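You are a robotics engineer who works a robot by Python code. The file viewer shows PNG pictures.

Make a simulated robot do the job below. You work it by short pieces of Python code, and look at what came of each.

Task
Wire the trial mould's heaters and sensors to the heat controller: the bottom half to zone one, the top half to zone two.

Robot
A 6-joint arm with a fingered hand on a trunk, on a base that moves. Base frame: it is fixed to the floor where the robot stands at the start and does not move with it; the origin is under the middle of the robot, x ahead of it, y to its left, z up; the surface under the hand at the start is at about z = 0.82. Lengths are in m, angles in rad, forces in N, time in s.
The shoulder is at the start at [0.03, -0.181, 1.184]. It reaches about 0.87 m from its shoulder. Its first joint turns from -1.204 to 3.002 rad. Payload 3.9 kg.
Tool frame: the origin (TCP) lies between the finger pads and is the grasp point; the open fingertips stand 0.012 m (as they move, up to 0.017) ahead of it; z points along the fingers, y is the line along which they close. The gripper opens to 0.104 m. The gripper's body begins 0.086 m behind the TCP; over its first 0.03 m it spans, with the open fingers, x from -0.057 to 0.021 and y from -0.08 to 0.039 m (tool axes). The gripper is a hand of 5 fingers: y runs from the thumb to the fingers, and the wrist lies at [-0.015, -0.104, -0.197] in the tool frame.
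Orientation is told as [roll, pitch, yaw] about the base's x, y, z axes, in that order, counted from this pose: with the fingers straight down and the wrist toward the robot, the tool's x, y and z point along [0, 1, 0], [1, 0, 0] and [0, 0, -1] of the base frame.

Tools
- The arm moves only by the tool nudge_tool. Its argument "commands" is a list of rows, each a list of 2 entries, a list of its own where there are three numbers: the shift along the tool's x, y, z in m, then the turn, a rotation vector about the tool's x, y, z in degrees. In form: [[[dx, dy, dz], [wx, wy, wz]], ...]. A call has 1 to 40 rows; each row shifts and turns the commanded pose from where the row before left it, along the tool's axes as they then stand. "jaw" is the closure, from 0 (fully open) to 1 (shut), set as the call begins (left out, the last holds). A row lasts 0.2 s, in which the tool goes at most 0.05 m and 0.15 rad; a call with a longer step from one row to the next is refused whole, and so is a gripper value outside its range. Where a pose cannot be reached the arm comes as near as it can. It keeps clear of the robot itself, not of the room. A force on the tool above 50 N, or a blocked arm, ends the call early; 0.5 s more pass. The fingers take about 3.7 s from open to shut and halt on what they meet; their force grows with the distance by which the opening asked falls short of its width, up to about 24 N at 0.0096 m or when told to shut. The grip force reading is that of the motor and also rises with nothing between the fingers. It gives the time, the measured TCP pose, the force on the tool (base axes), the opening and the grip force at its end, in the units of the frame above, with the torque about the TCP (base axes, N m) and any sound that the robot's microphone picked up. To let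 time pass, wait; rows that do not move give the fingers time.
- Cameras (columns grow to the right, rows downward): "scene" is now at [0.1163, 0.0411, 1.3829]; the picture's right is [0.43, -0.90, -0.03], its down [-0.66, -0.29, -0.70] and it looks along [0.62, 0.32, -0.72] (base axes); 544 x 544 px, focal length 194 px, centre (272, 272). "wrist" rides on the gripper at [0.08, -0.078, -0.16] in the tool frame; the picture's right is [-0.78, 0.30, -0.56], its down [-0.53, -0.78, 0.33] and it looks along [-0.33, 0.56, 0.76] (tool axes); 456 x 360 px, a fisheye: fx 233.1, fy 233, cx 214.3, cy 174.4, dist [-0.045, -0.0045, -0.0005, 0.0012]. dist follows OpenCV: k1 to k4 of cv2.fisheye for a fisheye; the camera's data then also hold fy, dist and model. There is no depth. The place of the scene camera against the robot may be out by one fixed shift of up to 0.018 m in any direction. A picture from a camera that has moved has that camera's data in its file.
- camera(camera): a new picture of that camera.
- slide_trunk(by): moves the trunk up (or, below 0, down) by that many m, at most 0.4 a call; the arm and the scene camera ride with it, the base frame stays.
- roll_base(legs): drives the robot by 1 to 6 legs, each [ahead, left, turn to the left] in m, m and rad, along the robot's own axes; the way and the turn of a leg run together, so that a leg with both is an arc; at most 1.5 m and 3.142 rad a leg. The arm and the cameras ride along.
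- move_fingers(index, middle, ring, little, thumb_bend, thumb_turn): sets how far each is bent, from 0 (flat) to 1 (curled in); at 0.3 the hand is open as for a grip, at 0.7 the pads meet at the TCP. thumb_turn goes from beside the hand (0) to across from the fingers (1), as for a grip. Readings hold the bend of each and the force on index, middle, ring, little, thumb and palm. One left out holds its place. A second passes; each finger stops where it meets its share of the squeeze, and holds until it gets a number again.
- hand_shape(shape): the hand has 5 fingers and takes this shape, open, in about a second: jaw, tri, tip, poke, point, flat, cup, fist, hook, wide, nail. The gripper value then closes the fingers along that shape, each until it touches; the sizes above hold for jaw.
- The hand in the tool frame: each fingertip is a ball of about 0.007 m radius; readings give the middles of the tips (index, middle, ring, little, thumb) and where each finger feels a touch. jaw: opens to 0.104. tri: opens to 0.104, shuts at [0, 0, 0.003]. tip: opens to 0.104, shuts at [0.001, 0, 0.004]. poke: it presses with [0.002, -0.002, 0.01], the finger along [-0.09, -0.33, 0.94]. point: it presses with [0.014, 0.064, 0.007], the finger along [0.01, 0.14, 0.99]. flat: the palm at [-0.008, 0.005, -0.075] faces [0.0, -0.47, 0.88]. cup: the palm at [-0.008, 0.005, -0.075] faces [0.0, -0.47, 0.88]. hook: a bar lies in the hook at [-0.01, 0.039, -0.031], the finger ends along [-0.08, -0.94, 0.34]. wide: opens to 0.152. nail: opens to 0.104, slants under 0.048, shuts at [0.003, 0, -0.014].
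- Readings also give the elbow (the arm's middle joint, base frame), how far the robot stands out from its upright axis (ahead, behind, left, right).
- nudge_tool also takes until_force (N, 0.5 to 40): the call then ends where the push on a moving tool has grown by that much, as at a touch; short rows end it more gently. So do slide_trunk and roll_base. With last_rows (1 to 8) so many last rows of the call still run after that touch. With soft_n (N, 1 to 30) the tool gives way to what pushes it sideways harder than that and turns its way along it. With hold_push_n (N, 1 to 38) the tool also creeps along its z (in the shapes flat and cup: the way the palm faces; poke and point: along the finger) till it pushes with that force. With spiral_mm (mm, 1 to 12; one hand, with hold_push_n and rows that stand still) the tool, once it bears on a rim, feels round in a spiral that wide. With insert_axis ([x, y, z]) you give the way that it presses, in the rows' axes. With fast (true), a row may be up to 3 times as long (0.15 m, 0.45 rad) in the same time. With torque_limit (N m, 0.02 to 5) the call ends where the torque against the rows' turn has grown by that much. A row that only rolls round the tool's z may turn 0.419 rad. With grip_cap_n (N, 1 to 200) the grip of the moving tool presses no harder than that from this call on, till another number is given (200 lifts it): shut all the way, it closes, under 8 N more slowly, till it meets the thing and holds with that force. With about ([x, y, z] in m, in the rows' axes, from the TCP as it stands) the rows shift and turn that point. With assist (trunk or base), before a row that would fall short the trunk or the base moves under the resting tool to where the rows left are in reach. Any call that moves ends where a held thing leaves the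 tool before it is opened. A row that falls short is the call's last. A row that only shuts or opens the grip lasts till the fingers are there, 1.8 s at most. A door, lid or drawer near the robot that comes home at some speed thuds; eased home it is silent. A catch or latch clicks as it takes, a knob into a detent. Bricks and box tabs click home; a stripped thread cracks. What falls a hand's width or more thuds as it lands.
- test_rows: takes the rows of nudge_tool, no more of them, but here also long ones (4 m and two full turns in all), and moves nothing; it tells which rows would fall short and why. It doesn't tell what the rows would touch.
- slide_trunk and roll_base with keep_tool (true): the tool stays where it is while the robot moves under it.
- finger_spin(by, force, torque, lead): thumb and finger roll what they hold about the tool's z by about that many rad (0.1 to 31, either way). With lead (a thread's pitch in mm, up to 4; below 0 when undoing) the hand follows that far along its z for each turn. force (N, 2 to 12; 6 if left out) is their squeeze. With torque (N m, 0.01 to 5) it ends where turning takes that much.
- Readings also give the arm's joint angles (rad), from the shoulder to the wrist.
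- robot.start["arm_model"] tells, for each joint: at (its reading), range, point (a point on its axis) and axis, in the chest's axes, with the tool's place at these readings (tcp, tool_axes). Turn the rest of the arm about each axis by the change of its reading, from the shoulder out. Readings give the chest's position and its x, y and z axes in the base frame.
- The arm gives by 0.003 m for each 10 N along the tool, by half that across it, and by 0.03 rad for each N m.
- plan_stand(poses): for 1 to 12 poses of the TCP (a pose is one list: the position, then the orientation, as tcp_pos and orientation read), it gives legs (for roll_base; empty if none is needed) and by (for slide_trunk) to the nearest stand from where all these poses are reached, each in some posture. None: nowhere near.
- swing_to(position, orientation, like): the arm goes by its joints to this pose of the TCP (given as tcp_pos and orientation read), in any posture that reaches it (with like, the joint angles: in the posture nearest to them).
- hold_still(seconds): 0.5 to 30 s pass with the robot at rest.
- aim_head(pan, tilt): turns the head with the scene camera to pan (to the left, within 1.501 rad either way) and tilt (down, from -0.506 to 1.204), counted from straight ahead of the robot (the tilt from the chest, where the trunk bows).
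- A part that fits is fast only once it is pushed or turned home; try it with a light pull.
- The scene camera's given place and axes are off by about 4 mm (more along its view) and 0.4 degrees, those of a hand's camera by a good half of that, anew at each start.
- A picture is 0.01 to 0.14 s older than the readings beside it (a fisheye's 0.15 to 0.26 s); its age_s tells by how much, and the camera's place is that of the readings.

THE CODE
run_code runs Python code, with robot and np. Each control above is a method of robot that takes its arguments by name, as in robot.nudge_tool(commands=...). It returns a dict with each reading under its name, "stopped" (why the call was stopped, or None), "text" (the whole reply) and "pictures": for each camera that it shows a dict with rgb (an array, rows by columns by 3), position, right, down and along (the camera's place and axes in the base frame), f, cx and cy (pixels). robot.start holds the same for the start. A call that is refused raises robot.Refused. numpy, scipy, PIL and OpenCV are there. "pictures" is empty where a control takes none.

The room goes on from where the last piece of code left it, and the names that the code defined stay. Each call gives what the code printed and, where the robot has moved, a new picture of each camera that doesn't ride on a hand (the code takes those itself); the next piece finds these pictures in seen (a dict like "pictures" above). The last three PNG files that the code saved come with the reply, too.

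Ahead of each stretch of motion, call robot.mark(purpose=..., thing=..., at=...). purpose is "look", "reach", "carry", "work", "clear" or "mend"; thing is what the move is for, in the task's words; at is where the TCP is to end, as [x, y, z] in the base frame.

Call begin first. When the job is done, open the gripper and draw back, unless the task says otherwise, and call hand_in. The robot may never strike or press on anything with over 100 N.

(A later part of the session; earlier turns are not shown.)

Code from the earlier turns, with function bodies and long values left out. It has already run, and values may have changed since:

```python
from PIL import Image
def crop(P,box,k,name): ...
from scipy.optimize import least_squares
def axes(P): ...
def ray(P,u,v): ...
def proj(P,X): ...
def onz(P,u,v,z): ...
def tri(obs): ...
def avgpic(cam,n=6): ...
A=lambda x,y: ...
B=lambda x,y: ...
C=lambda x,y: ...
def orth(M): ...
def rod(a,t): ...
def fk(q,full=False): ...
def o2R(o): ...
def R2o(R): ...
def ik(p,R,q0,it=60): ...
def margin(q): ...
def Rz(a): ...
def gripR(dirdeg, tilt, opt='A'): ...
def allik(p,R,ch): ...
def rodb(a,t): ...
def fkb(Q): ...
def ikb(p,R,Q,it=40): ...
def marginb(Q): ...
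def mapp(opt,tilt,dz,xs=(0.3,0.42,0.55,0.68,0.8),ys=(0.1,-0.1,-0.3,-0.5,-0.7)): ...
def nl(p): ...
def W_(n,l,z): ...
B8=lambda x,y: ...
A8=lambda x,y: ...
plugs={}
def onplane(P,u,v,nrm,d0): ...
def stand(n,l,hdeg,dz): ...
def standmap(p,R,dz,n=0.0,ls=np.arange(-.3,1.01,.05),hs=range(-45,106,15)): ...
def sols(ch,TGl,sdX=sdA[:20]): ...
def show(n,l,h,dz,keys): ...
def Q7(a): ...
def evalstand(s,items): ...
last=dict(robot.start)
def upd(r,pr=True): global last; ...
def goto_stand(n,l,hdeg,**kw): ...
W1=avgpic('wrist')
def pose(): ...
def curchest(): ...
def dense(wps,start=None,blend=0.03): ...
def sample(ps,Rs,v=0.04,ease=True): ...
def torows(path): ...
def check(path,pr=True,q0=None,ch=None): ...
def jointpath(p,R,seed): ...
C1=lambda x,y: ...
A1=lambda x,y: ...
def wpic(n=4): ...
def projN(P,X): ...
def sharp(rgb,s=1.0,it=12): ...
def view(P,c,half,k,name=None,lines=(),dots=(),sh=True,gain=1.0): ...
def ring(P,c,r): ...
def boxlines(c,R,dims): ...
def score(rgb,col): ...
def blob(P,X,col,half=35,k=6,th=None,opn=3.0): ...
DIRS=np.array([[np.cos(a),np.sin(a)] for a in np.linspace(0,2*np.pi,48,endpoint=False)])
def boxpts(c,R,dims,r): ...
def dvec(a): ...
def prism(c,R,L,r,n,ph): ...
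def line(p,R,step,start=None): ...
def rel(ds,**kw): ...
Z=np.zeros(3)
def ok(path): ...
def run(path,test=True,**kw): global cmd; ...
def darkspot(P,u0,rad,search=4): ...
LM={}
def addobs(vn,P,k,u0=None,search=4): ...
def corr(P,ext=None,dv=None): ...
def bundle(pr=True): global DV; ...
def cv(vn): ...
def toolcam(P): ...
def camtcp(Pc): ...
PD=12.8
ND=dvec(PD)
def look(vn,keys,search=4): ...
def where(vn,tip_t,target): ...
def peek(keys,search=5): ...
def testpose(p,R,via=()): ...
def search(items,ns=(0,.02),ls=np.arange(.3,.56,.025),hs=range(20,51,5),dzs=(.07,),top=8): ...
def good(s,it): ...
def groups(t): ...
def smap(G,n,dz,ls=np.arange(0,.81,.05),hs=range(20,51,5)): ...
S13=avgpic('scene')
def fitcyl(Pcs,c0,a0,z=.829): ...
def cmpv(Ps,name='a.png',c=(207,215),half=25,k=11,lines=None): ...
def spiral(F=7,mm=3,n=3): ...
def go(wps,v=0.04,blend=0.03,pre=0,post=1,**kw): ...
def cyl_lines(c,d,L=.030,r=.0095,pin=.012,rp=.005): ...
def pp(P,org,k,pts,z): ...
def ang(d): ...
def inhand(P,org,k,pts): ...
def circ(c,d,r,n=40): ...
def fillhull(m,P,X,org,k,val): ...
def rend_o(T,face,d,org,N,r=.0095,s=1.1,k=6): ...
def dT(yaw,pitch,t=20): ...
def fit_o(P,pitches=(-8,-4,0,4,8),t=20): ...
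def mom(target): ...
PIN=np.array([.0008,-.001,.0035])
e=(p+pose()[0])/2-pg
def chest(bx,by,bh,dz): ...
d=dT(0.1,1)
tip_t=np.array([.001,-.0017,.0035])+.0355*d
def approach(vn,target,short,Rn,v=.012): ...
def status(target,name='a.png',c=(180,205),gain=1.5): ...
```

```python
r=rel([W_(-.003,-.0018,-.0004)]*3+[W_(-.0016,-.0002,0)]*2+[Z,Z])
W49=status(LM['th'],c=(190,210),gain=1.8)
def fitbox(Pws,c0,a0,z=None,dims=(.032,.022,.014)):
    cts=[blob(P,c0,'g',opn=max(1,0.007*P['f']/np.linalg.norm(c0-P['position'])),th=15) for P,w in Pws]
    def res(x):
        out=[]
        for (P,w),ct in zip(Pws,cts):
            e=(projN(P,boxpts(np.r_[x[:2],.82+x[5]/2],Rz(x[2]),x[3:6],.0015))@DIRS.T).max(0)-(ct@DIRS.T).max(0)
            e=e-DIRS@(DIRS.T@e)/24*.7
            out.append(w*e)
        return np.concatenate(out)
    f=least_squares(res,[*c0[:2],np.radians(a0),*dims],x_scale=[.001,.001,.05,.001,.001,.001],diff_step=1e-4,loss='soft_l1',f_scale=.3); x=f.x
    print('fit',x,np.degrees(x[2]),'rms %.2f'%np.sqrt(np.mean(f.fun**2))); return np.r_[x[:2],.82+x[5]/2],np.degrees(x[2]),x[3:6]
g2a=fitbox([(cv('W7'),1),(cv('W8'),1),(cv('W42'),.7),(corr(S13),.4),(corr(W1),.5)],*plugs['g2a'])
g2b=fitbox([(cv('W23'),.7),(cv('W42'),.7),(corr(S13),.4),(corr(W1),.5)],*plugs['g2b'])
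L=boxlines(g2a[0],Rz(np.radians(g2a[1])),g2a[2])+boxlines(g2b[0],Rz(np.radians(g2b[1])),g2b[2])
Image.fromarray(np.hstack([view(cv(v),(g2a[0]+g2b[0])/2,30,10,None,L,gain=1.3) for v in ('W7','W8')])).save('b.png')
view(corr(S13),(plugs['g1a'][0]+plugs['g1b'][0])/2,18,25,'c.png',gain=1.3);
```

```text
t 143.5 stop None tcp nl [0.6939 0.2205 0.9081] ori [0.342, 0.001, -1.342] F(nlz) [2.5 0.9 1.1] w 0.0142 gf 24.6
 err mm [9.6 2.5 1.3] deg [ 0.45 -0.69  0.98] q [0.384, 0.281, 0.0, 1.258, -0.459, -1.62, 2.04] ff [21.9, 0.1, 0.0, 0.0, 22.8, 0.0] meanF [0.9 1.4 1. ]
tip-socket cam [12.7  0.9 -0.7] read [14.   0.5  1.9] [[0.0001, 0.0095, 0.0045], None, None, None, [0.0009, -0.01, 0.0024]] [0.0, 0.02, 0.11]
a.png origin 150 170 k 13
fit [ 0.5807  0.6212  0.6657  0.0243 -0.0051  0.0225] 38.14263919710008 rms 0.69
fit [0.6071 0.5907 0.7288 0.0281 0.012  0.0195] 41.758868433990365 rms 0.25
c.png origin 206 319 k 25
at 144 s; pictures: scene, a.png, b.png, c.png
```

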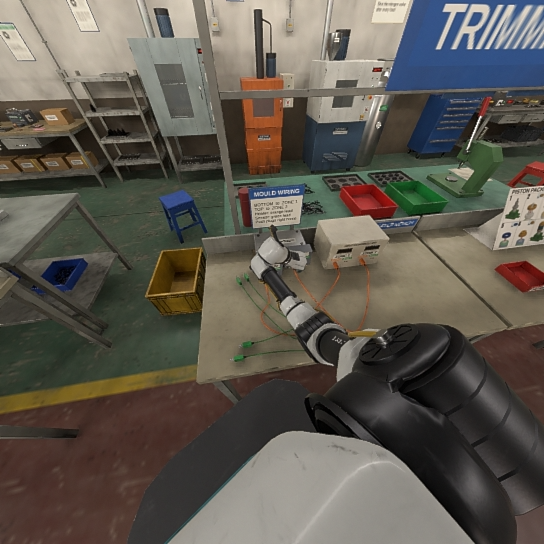

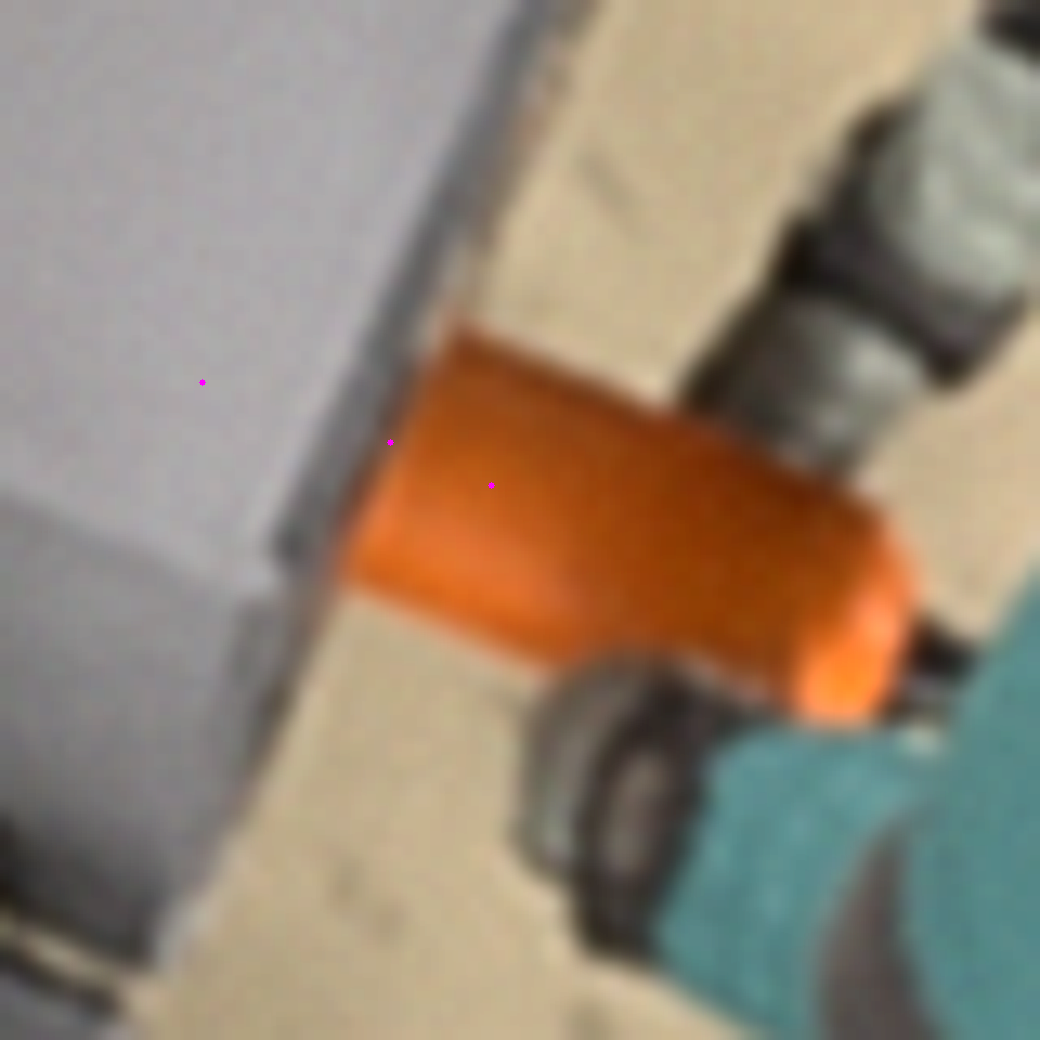

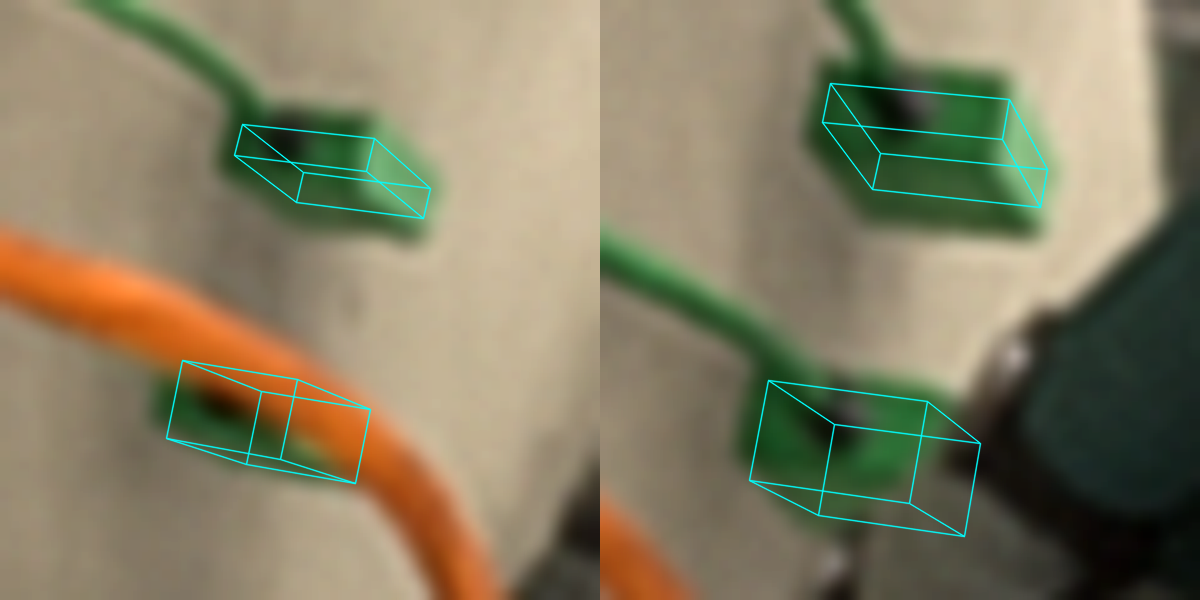

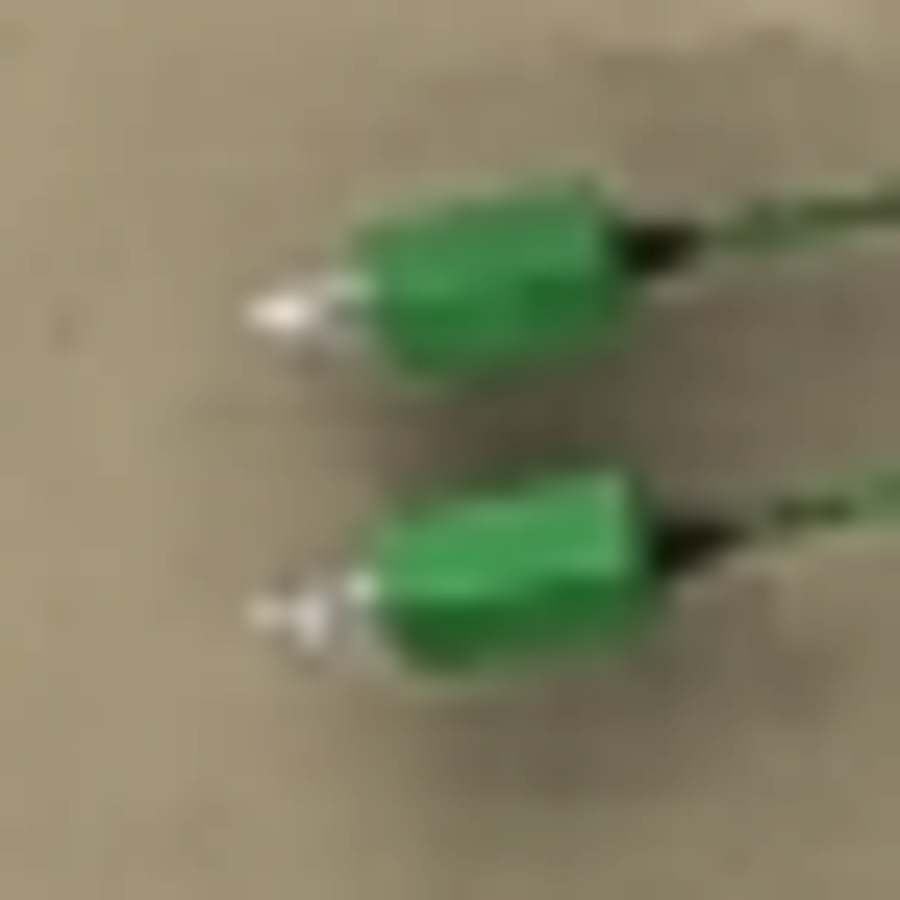

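```python
r=rel([W_(-.0018,0,0),Z,Z])
assert nl(np.array(r['mean force']))[0]>2.5
p,R=pose()
robot.mark(purpose='clear',thing='orange heater plug in the mould top half',at=(p-.03*ND+[0,0,.03]).tolist())
rel([.002*ND,Z],jaw=0.63)
c,a=np.array([.5807,.6212,.831]),40.
Rg=gripR(a,20,'A'); left=lambda a:dvec(a+90)
pg=c-.004*dvec(a)+.008*left(a)+[0,0,.045]
robot.mark(purpose='reach',thing='green sensor lead plug',at=(c+[0,0,.01]).tolist())
go([(p-.035*ND+[0,0,.028],R),(W_(.665,.42,.905),gripR(35,20)),(pg,Rg)],blend=.04,post=2)
W50=wpic(); crop(W50,(0,0,456,360),2.5,'a.png')
view(corr(W50),c-.02*left(a),50,10,'b.png',boxlines(c,Rz(np.radians(a)),(.03,.012,.022)),gain=1.4);
```

```text
t 144.2 stop None tcp nl [0.6951 0.2211 0.9068] ori [0.344, 0.003, -1.34] F(nlz) [ 5.4  1.9 -1.1] w 0.0142 gf 23.9
 err mm [ 3.   0.6 -1.3] deg [ 0.11 -0.12  0.11] q [0.375, 0.283, 0.0, 1.272, -0.457, -1.621, 2.039] ff [21.1, 0.0, 0.0, 0.0, 23.0, 0.0] meanF [ 5.2  1.8 -0.3]
t 145.1 stop None tcp nl [0.694  0.221  0.9056] ori [0.34, 0.001, -1.346] F(nlz) [0.6 0.6 0.1] w 0.0377 gf 0.1
 err mm [-3.2 -0.1 -1.2] deg [-0.11  0.23 -0.34] q [0.382, 0.281, 0.0, 1.257, -0.459, -1.62, 2.042] ff [0.2, 0.1, 0.0, 0.1, 0.0, 0.0] 
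rows 12 worst e 0.0001 margin 0.27 maxdq 0.16 end q [ 0.58 -0.13  0.87 -0.83 -1.27  1.94]
t 147.7 stop None tcp nl [0.7023 0.4759 0.8782] ori [0.348, 0.0, -0.873] F(nlz) [ 0.2 -0.6  0.3] w 0.0397 gf 0.0
 err mm [-0.2  2.1  2.2] deg [-0.03  0.05 -0.02] q [0.569, -0.134, 0.0, 0.904, -0.826, -1.285, 1.93] ff [0.0, 0.0, 0.0, 0.0, 0.1, 0.0] meanF [ 0.  -0.1 -0.2]
b.png origin 153 154 k 10
at 148 s; pictures: scene, a.png, b.png
```

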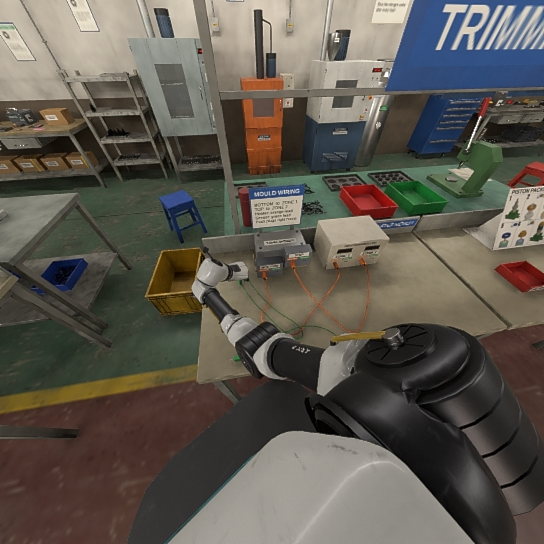

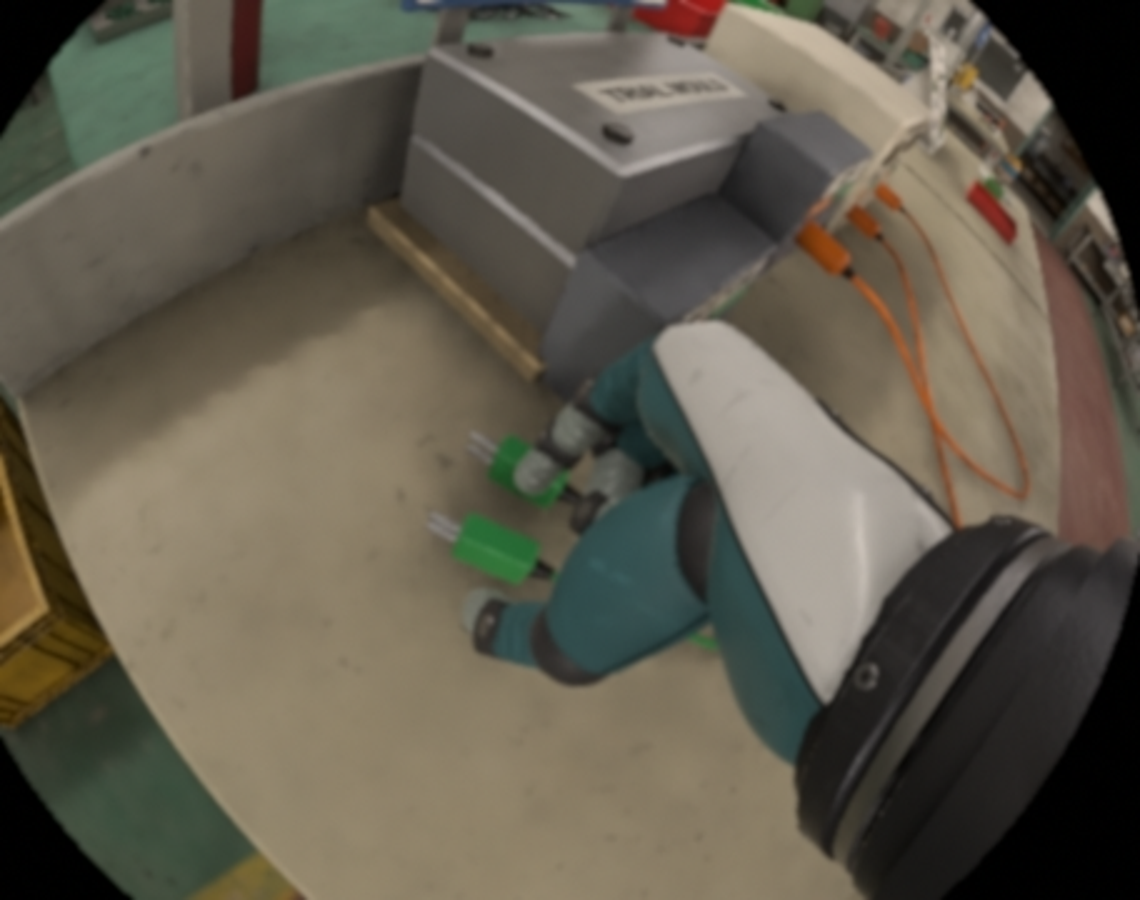

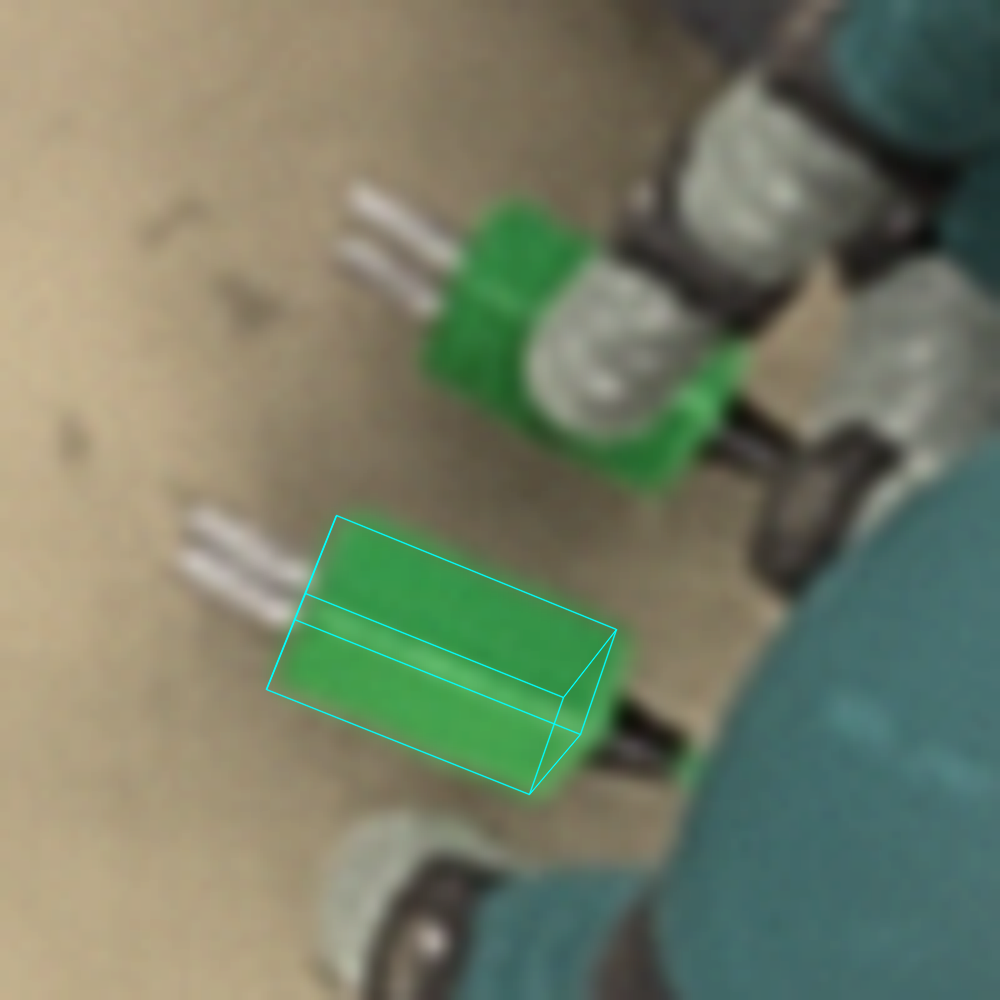

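```python
c=c-.0013*dvec(a)-.0003*left(a)
def topple(c,a,Rg):
    base=c-.003*dvec(a); base[2]=.8415
    yi=last['fingertips'][0][1]-.007
    s=yi-.0062-.003
    robot.mark(purpose='work',thing='lay the green sensor plug flat so its pins lie side by side',at=(base+(s+.0155)*left(a)).tolist())
    path=sample(*dense([(base+s*left(a)+[0,0,.015],Rg),(base+s*left(a),Rg)],blend=.008),v=.012)
    path+=line(base+(s+.0155)*left(a),Rg,.004,start=path[-1])[1:]; path+=[path[-1]]*2
    return run(path)
topple(c,a,Rg)
W51=wpic(); cf=c+.01725*left(a); cf[2]=.8262
view(corr(W51),(195,210),50,10,'b.png',boxlines(cf,Rz(np.radians(a)),(.029,.022,.0125)),gain=1.4);
```

```text
t 150.2 stop None tcp nl [0.6945 0.488  0.841 ] ori [0.348, 0.0, -0.873] F(nlz) [ 0.1 -0.2  0.1] w 0.0399 gf 0.0
 err mm [ 0.2 -1.7 -0.5] deg [-0.03  0.05 -0.02] q [0.586, -0.147, 0.0, 0.742, -0.874, -1.199, 2.054] ff [0.0, 0.1, 0.0, 0.0, 0.1, 0.0] meanF [-0.3 -0.1 -0.4]
b.png origin 145 160 k 10
at 150 s; pictures: scene, b.png
```

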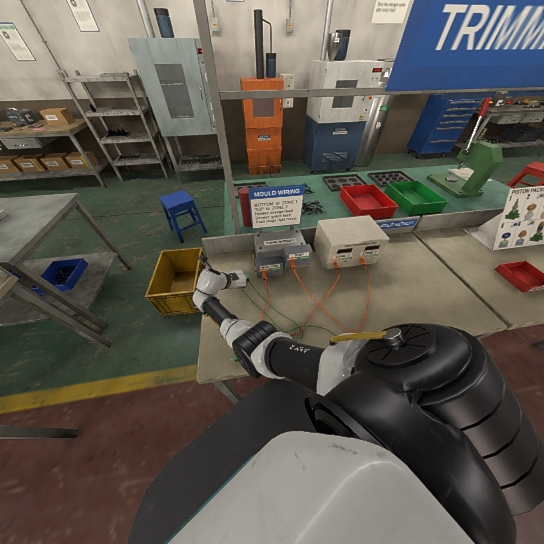

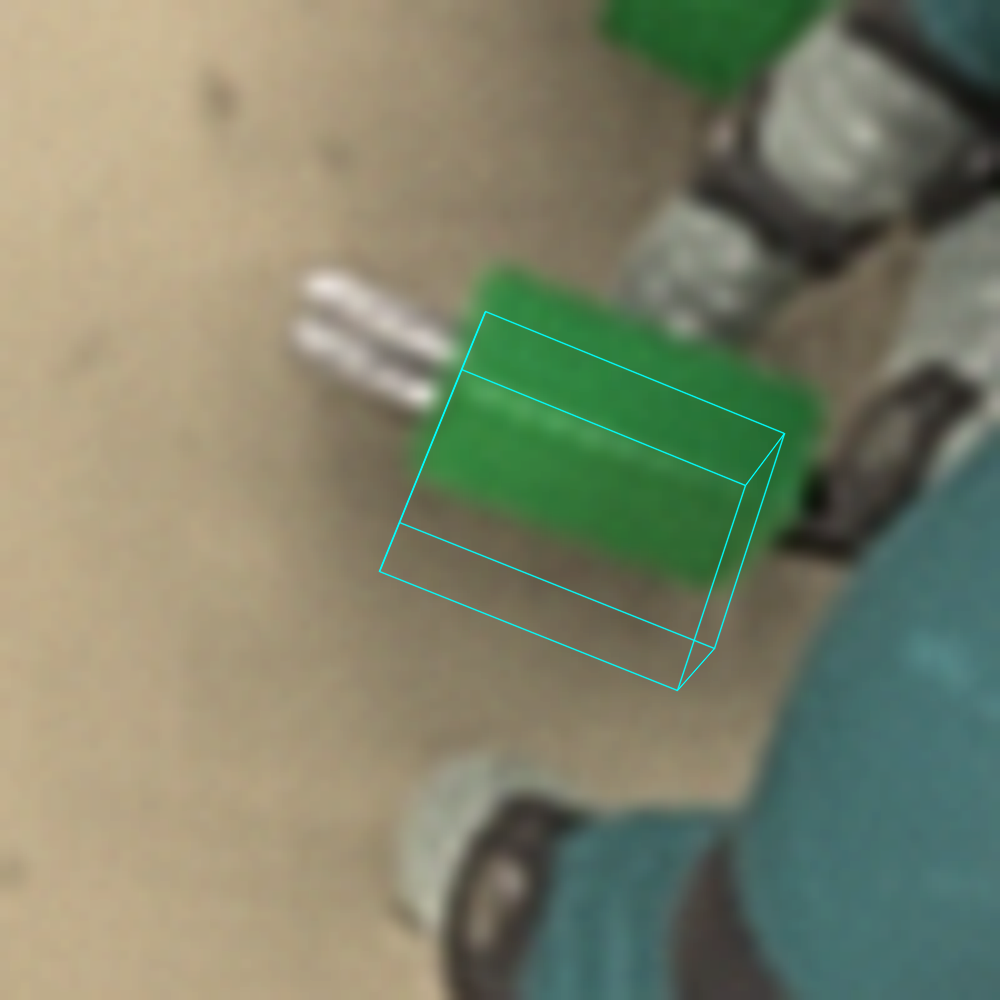

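```python
GD=(.029,.0125,.022)
def fitg(P,c0,a0,flat=False,pr=True):
    dims=np.array([GD[0],GD[2],GD[1]] if flat else GD); z=.82+dims[2]/2
    ct=blob(P,np.r_[c0[:2],z],'g',half=40,opn=0.007*P['f']/np.linalg.norm(c0-P['position']),th=20)
    def res(x): 
        e=(projN(P,boxpts(np.r_[x[:2],z],Rz(x[2]),dims,.0015))@DIRS.T).max(0)-(ct@DIRS.T).max(0); return e-e.mean()*.9
    f=least_squares(res,[*c0[:2],np.radians(a0)],x_scale=[.001,.001,.05],diff_step=1e-4,loss='soft_l1',f_scale=.3); x=f.x
    print('fit',nl(np.r_[x[:2],z]),np.degrees(x[2]),'rms %.2f'%np.sqrt(np.mean(f.fun**2))); return np.r_[x[:2],z],np.degrees(x[2])
c1,a1=fitg(corr(W51),c+.011*left(a),a)
def rollR(a,t,phi): return rod(dvec(a),np.radians(phi))@gripR(a,t,'A')
print(nl(rollR(PD,20,45)[:,2]))
for loc,aa in (((.65,.28),PD),((.66,.45),30),((.69,.5),40)):
  for phi in (40,45):
    path=sample(*dense([(pose()[0]+W_(-.04,0,.05),Rg),(W_(*loc,.89),rollR(aa,20,phi*.7)),(W_(*loc,.842),rollR(aa,20,phi))])); print(loc,phi); check(path,False); print(ok(path))
```

```text
fit [0.7031 0.4784 0.831 ] 40.96970753398027 rms 0.60
[ 0.3501  0.6602 -0.6645]
(0.65, 0.28) 40
rows 11 worst e 0.0001 margin 0.21 maxdq 0.20 end q [ 0.11  0.45  1.53  0.34 -1.39  2.27]
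True
(0.65, 0.28) 45
rows 11 worst e 0.0001 margin 0.21 maxdq 0.23 end q [ 0.08  0.5   1.54  0.47 -1.33  2.28]
True
(0.66, 0.45) 40
rows 9 worst e 0.0001 margin 0.21 maxdq 0.18 end q [ 0.38  0.1   1.29  0.07 -1.4   1.95]
True
(0.66, 0.45) 45
rows 10 worst e 0.0001 margin 0.20 maxdq 0.18 end q [ 0.37  0.14  1.3   0.19 -1.39  1.95]
True
(0.69, 0.5) 40
rows 9 worst e 0.0001 margin 0.20 maxdq 0.18 end q [ 0.58  0.05  0.99  0.07 -1.3   1.77]
True
(0.69, 0.5) 45
rows 10 worst e 0.0001 margin 0.20 maxdq 0.17 end q [ 0.59  0.09  0.98  0.19 -1.3   1.75]
True
at 150 s; pictures: scene
```

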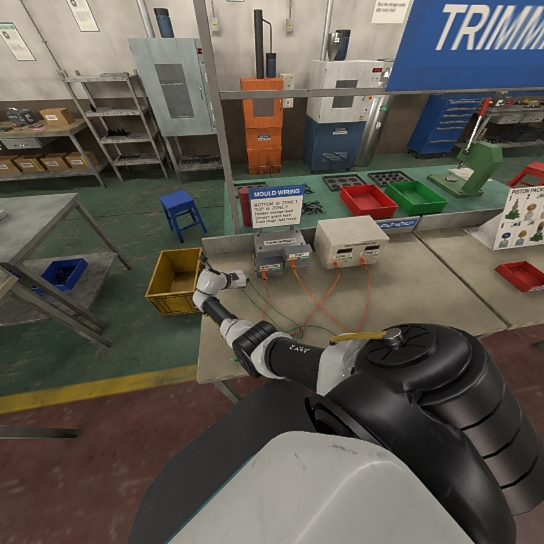

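```python
def lay(pl,aa):
    # lean the pinched plug past its balance just above the table, and let it down flat
    p,R=pose(); Rr=rollR(aa,20,45); pe=np.r_[pl[:2],.8395]-Rr@PIN
    go([(p+[0,0,.008],R),(pe+[0,0,.008],Rr),(pe,Rr)],v=.03,blend=.012,post=0)
    P=wpic()
    rel([Z]+[-.0025*left(aa)+[0,0,.0025]]*5,jaw=0.62)
    return P
Rg=gripR(a1,20,'A'); pg=np.r_[(c1-.002*dvec(a1))[:2],.8378]-Rg@PIN
robot.mark(purpose='mend',thing='lay the green sensor plug flat so its pins lie side by side',at=W_(.645,.47,.842).tolist())
path=line(pg,Rg,.005); r=run(path+[path[-1]]*4,jaw=1.0); print(last['touch'])
assert r['finger forces'][0]>3
W52=lay(W_(.645,.47,0),22)
W53=wpic()
view(W52,(195,210),50,10,'a.png',gain=1.4); crop(W53,(0,0,456,360),2.5,'b.png')
```

```text
t 152.1 stop None tcp nl [0.6992 0.4757 0.8409] ori [0.348, 0.003, -0.858] F(nlz) [ 0.4  0.  -0.2] w 0.0114 gf 24.3
 err mm [-0.9  0.   0.1] deg [ 0.12  0.13 -0.13] q [0.571, -0.124, 0.0, 0.778, -0.845, -1.187, 2.009] ff [5.7, 0.0, 0.0, 0.1, 5.7, 0.1] meanF [ 0.  -0.3  0.2]
[[0.0013, 0.0, 0.0027], None, None, None, [0.0001, -0.0123, 0.0019]]
rows 10 worst e 0.0001 margin 0.28 maxdq 0.12 end q [ 0.33  0.06  1.37  0.07 -1.4   2.12]
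t 154.7 stop None tcp nl [0.643  0.4671 0.842 ] ori [0.354, 0.785, -1.18] F(nlz) [-0.4  0.1  0.2] w 0.0061 gf 24.1
 err mm [-0.5  0.2  1.1] deg [ 0.01 -0.2   0.19] q [0.323, 0.052, 0.0, 1.382, 0.063, -1.405, 2.115] ff [22.0, 0.0, 0.0, 0.1, 21.8, 0.1] 
t 157.2 stop None tcp nl [0.645  0.4541 0.8534] ori [0.351, 0.781, -1.179] F(nlz) [ 0.9 -0.4  0.7] w 0.0455 gf 0.0
 err mm [ 0.2 -0.7 -1.1] deg [-0.25  0.08  0.18] q [0.312, 0.086, 0.0, 1.435, 0.093, -1.449, 2.114] ff [0.0, 0.1, 0.0, 0.1, 0.0, 0.1] 
a.png origin 145 160 k 10
at 157 s; pictures: scene, a.png, b.png
```

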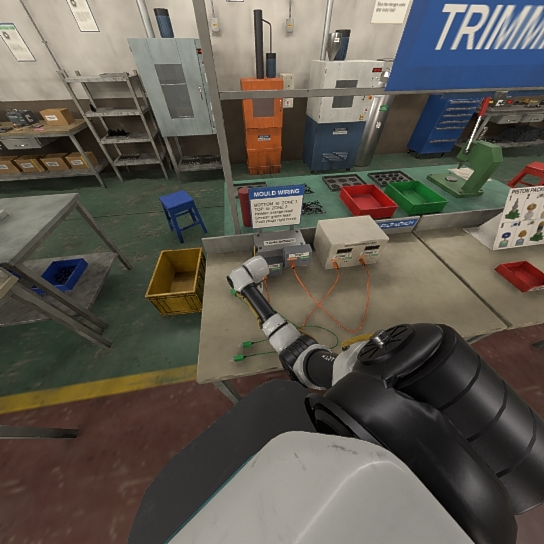

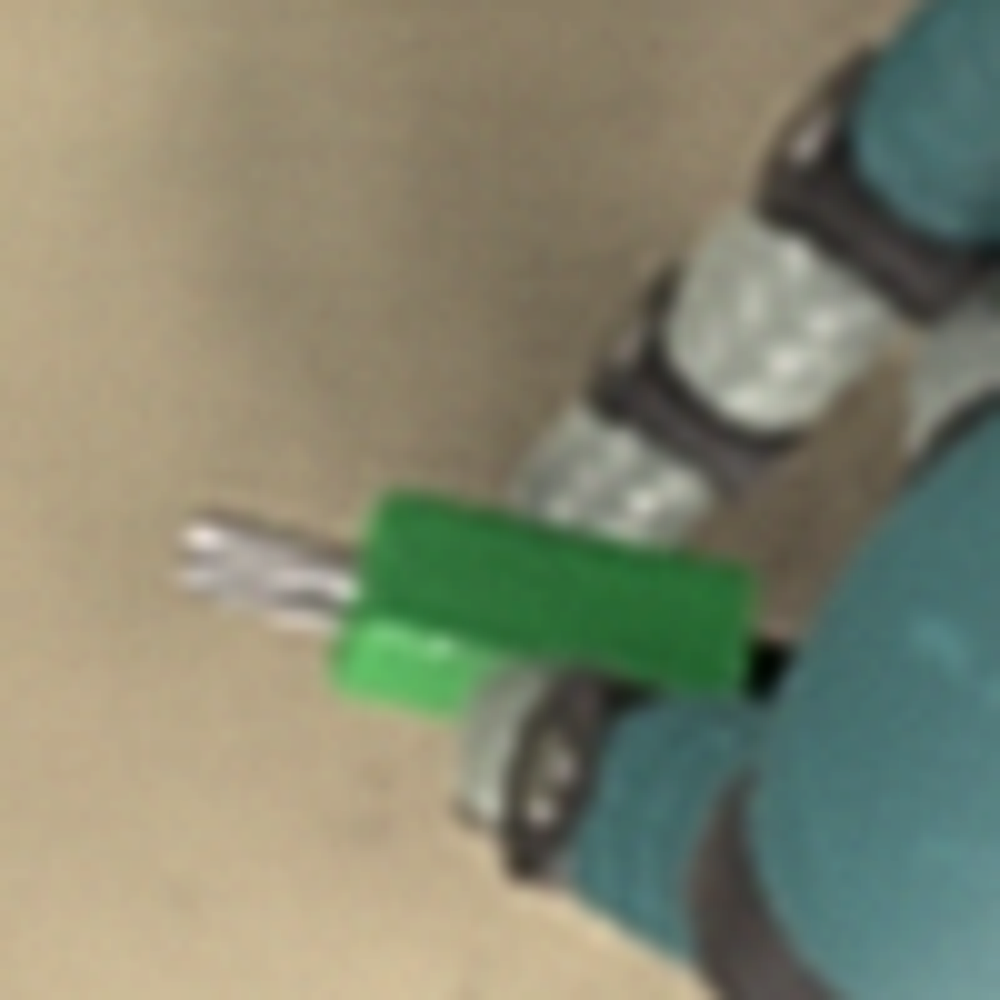

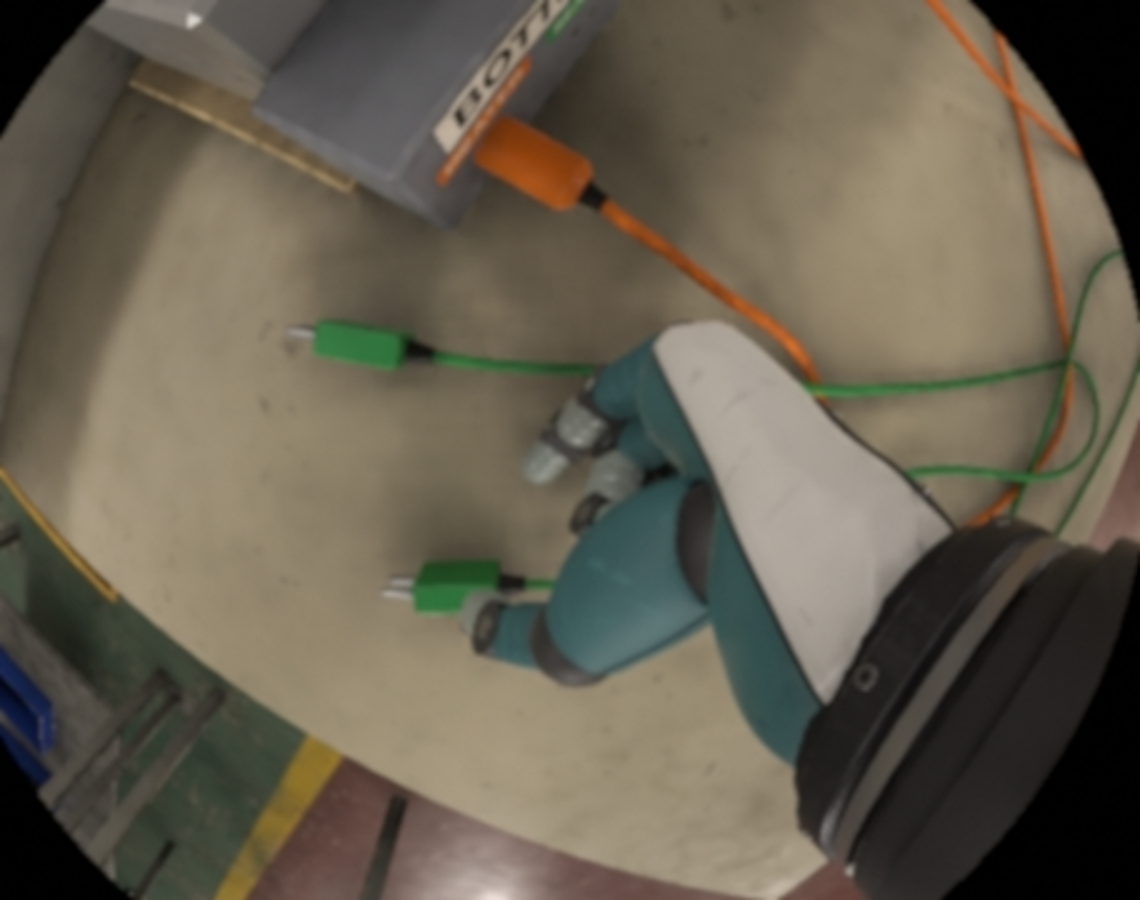

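```python
P=corr(W53); c0=onz(P,458/2.5,586/2.5,.83)
ce,ae=fitg(P,c0,42); cf,af=fitg(P,c0,42,flat=True)
g2b=fitg(P,g2b[0],41)
view(P,c0,40,12,'a.png',boxlines(ce,Rz(np.radians(ae)),GD),gain=1.4)
view(P,g2b[0],40,12,'b.png',boxlines(g2b[0],Rz(np.radians(g2b[1])),GD),gain=1.4); print(last['fingertips'])
```

```text
fit [0.6506 0.4937 0.831 ] 57.22649297701643 rms 1.22
fit [0.6498 0.4967 0.8262] 60.534167018973754 rms 2.22
fit [0.7257 0.4319 0.831 ] 31.225181766172156 rms 0.39
a.png origin 143 194 k 12
b.png origin 105 98 k 12
[[-0.0009, 0.0316, 0.0044], [-0.0089, -0.0036, -0.0476], [-0.0244, -0.0064, -0.0556], [-0.036, -0.0094, -0.0615], [-0.0007, -0.0277, 0.003]]
at 157 s; pictures: a.png, b.png
```

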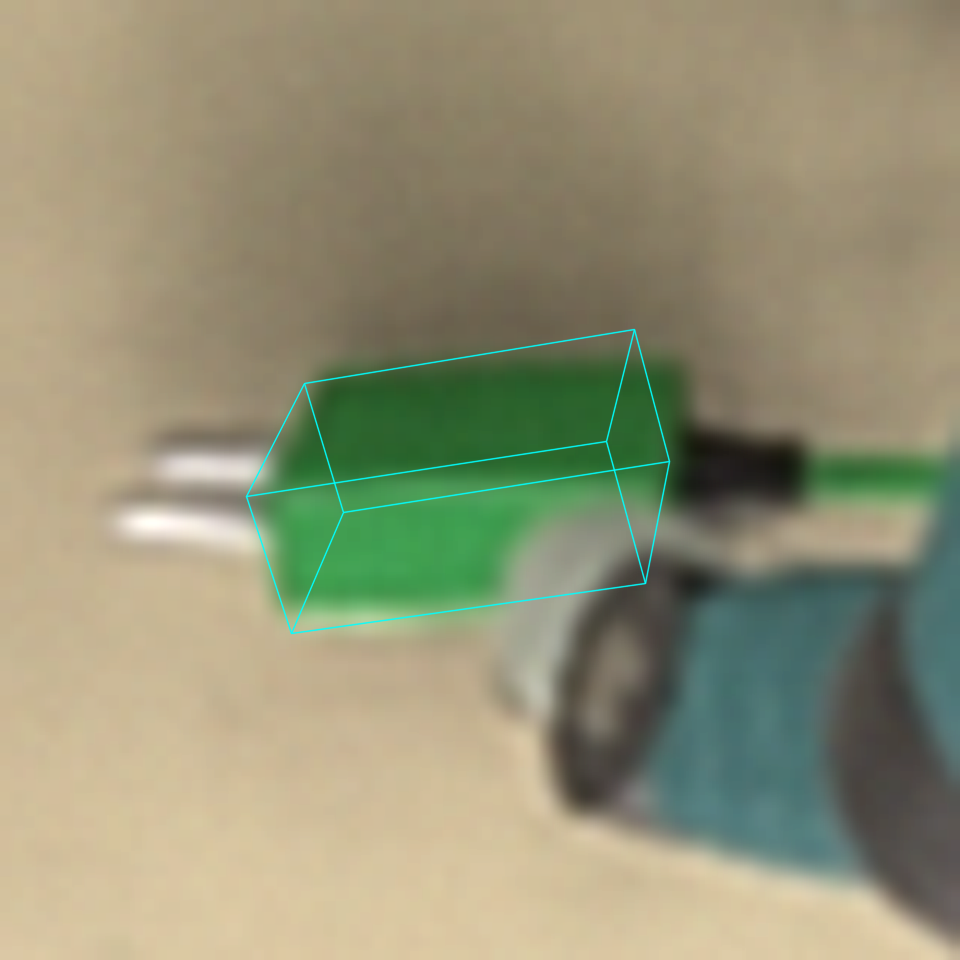

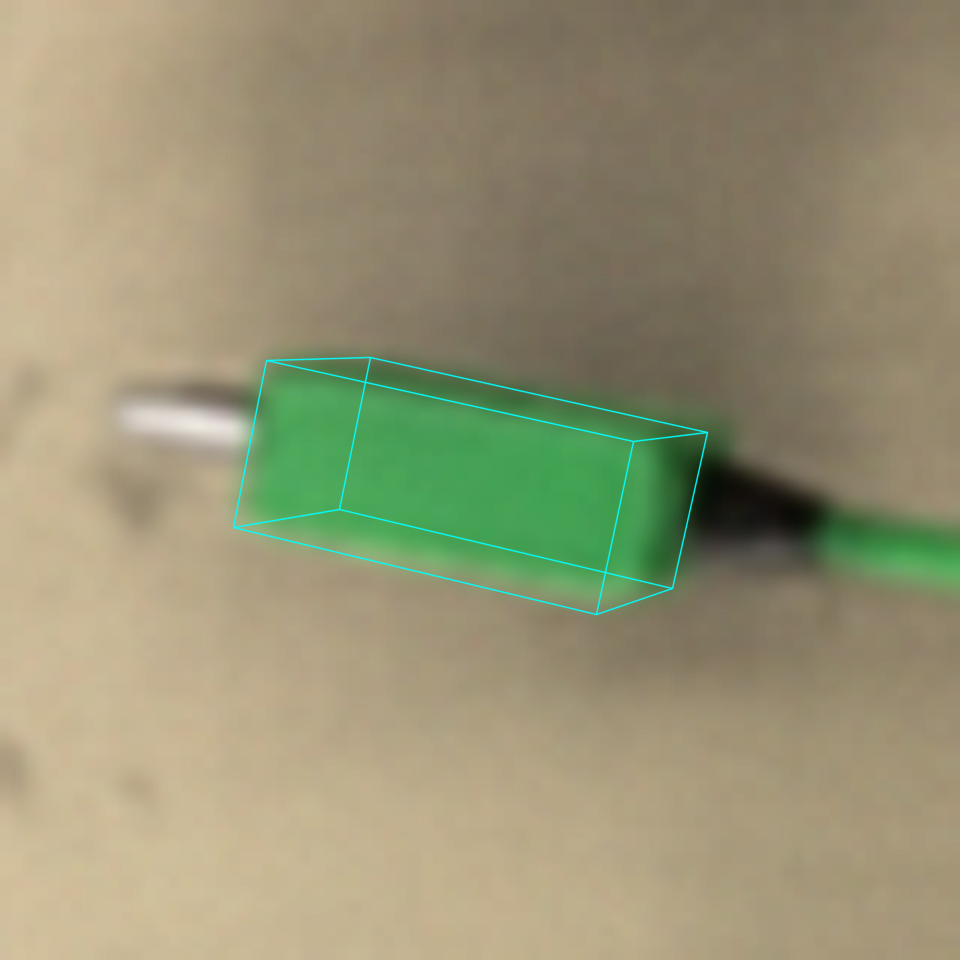

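```python
GD=(.029,.012,.022)
A_=pp(P,(143,194),12,[(110,520),(275,525)],.8365)+pp(P,(143,194),12,[(800,472)],.831)
a1=ang(A_[0]-A_[2]); c1=A_[1]-.0145*dvec(a1); print(a1,nl(c1))
Rg=gripR(a1,20,'A'); pg=np.r_[(c1-.001*dvec(a1))[:2],.838]-Rg@PIN
go([(pg+[0,0,.022],Rg),(pg,Rg)],v=.035,blend=.01,jaw=.72)
W54=wpic(); view(corr(W54),(195,210),50,10,'a.png',boxlines(np.r_[c1[:2],.831],Rz(np.radians(a1)),GD),gain=1.4)
e=pose()[0]-pg
r=rel([-e*.7,Z,Z,Z],jaw=1.0); print(last['touch'])
assert r['finger forces'][0]>3
def lean(pl,aa,phi=50):
    p,R=pose(); Rr=rollR(aa,20,phi); t=last['touch']; pin=np.array([.0008,(t[0][1]+t[4][1])/2,.003]); pe=np.r_[pl[:2],.8363]-Rr@pin
    go([(p+[0,0,.006],R),(pe+[0,0,.006],Rr)],v=.035,blend=.008,post=0)
    return run(line(pe-[0,0,.003],Rr,.0015),until_force=2)
lean(c1,a1-4)
W55=wpic(); view(W55,(195,210),50,10,'b.png',gain=1.4); print(last['touch'])
```

```text
49.511159291766646 [0.6503 0.4949 0.8365]
rows 11 worst e 0.0001 margin 0.20 maxdq 0.13 end q [ 0.39 -0.19  1.05 -0.87 -1.16  1.83]
TEST: would fall short: row 9 (row 9: the arm would meet the robot's body; short by 0.011 m and 0.035 rad; another posture of the arm reaches the last pose; with assist the robot looks for a place from which the rows are in reach)
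Traceback (most recent call last):
  File "code77", line 6, in <module>
    go([(pg+[0,0,.022],Rg),(pg,Rg)],v=.035,blend=.01,jaw=.72)
    ~~^^^^^^^^^^^^^^^^^^^^^^^^^^^^^^^^^^^^^^^^^^^^^^^^^^^^^^^
  File "code47", line 3, in go
    path=sample(*dense(wps,blend=blend),v=v); path=[path[0]]*pre+path+[path[-1]]*post; check(path,False); return run(path,**kw)
                                                                                                                 ~~~^^^^^^^^^^^
  File "code21", line 9, in run
    if test: assert ok(path)
                    ~~^^^^^^
AssertionError
at 157 s; pictures: scene
```

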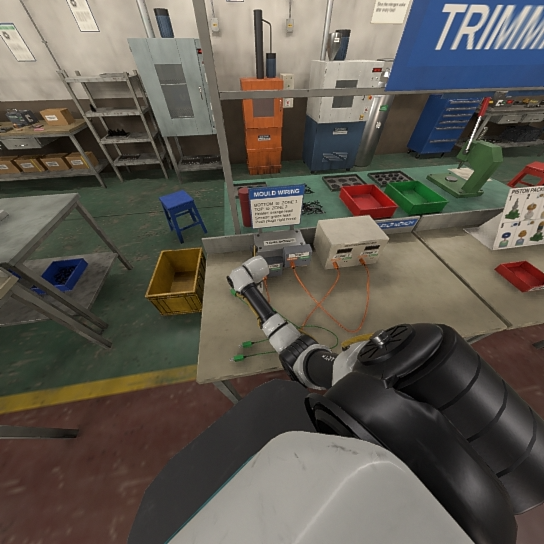

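```python
Rg=rollR(a1-2,20,7); pg=np.r_[(c1-.001*dvec(a1))[:2],.8378]-Rg@PIN
go([(pg+[0,0,.022],Rg),(pg,Rg)],v=.035,blend=.01,jaw=.72)
W54=wpic(); view(corr(W54),(195,210),50,10,'a.png',boxlines(np.r_[c1[:2],.831],Rz(np.radians(a1)),GD),gain=1.4)
e=pose()[0]-pg
r=rel([-e*.7,Z,Z,Z],jaw=1.0); print(last['touch'])
assert r['finger forces'][0]>3
def lean(pl,aa,phi=50):
    p,R=pose(); Rr=rollR(aa,20,phi); t=last['touch']; pin=np.array([.0008,(t[0][1]+t[4][1])/2,.003]); pe=np.r_[pl[:2],.8363]-Rr@pin
    go([(p+[0,0,.006],R),(pe+[0,0,.006],Rr)],v=.035,blend=.008,post=0)
    return run(line(pe-[0,0,.003],Rr,.0015),until_force=2)
lean(W_(.66,.485,0),a1-5,54)
W55=wpic(); view(W55,(195,210),50,10,'b.png',gain=1.4); print(last['touch'])
```

```text
rows 10 worst e 0.0002 margin 0.23 maxdq 0.13 end q [ 0.4  -0.17  1.09 -0.71 -1.22  1.79]
t 159.4 stop None tcp nl [0.6497 0.4932 0.8403] ori [0.353, 0.124, -0.74] F(nlz) [-0.9  0.   0.3] w 0.0278 gf 0.1
 err mm [ 1.   1.1 -0.4] deg [ 0.21 -0.13  0.06] q [0.393, -0.169, 0.0, 1.114, -0.712, -1.218, 1.785] ff [0.0, 0.1, 0.0, 0.0, 0.0, 0.0] 
a.png origin 145 160 k 10
t 160.7 stop None tcp nl [0.6479 0.4917 0.841 ] ori [0.353, 0.124, -0.74] F(nlz) [-0.2  0.9  1.3] w 0.0089 gf 23.5
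 err mm [-1.  -0.7  0.4] deg [0. 0. 0.] q [0.387, -0.169, 0.0, 1.122, -0.71, -1.222, 1.784] ff [22.1, 0.0, 0.1, 0.0, 22.1, 0.0] meanF [ 0.  -0.   0.3]
[[0.0008, 0.0076, 0.0038], None, None, None, [0.0008, -0.0058, 0.0023]]
rows 8 worst e 0.0000 margin 0.23 maxdq 0.20 end q [ 0.49  0.18  1.14  0.45 -1.39  1.67]
t 162.9 stop None tcp nl [0.66   0.4845 0.8443] ori [0.346, 0.945, -0.793] F(nlz) [0.5 0.2 0.4] w 0.0075 gf 23.8
 err mm [ 0.8  1.7 -0.2] deg [0.07 0.16 0.2 ] q [0.482, 0.175, 0.0, 1.157, 0.45, -1.401, 1.676] ff [23.9, 0.0, 0.0, 0.0, 23.6, 0.0] 
t 164.8 stop stopped in row 6: the force on the tool changed by as much as was asked; the commanded pose now lies on the row's line, as far along as the tool got tcp nl [0.6596 0.4823 0.8366] ori [0.354, 0.938, -0.798] F(nlz) [-0.5  0.1  2.5] w 0.0071 gf 23.7
 err mm [ 0.4 -0.4  1.1] deg [-0.13 -0.27 -0.46] q [0.476, 0.173, 0.0, 1.14, 0.445, -1.374, 1.672] ff [23.0, 0.0, 0.0, 0.0, 23.7, 0.1] 
 !! stopped in row 6: the force on the tool changed by as much as was asked; the commanded pose now lies on the row's line, as far along as the tool got
b.png origin 145 160 k 10
[[0.0006, 0.0066, 0.0043], None, None, None, [0.0009, -0.006, 0.0025]]
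at 165 s; pictures: scene, a.png, b.png
```

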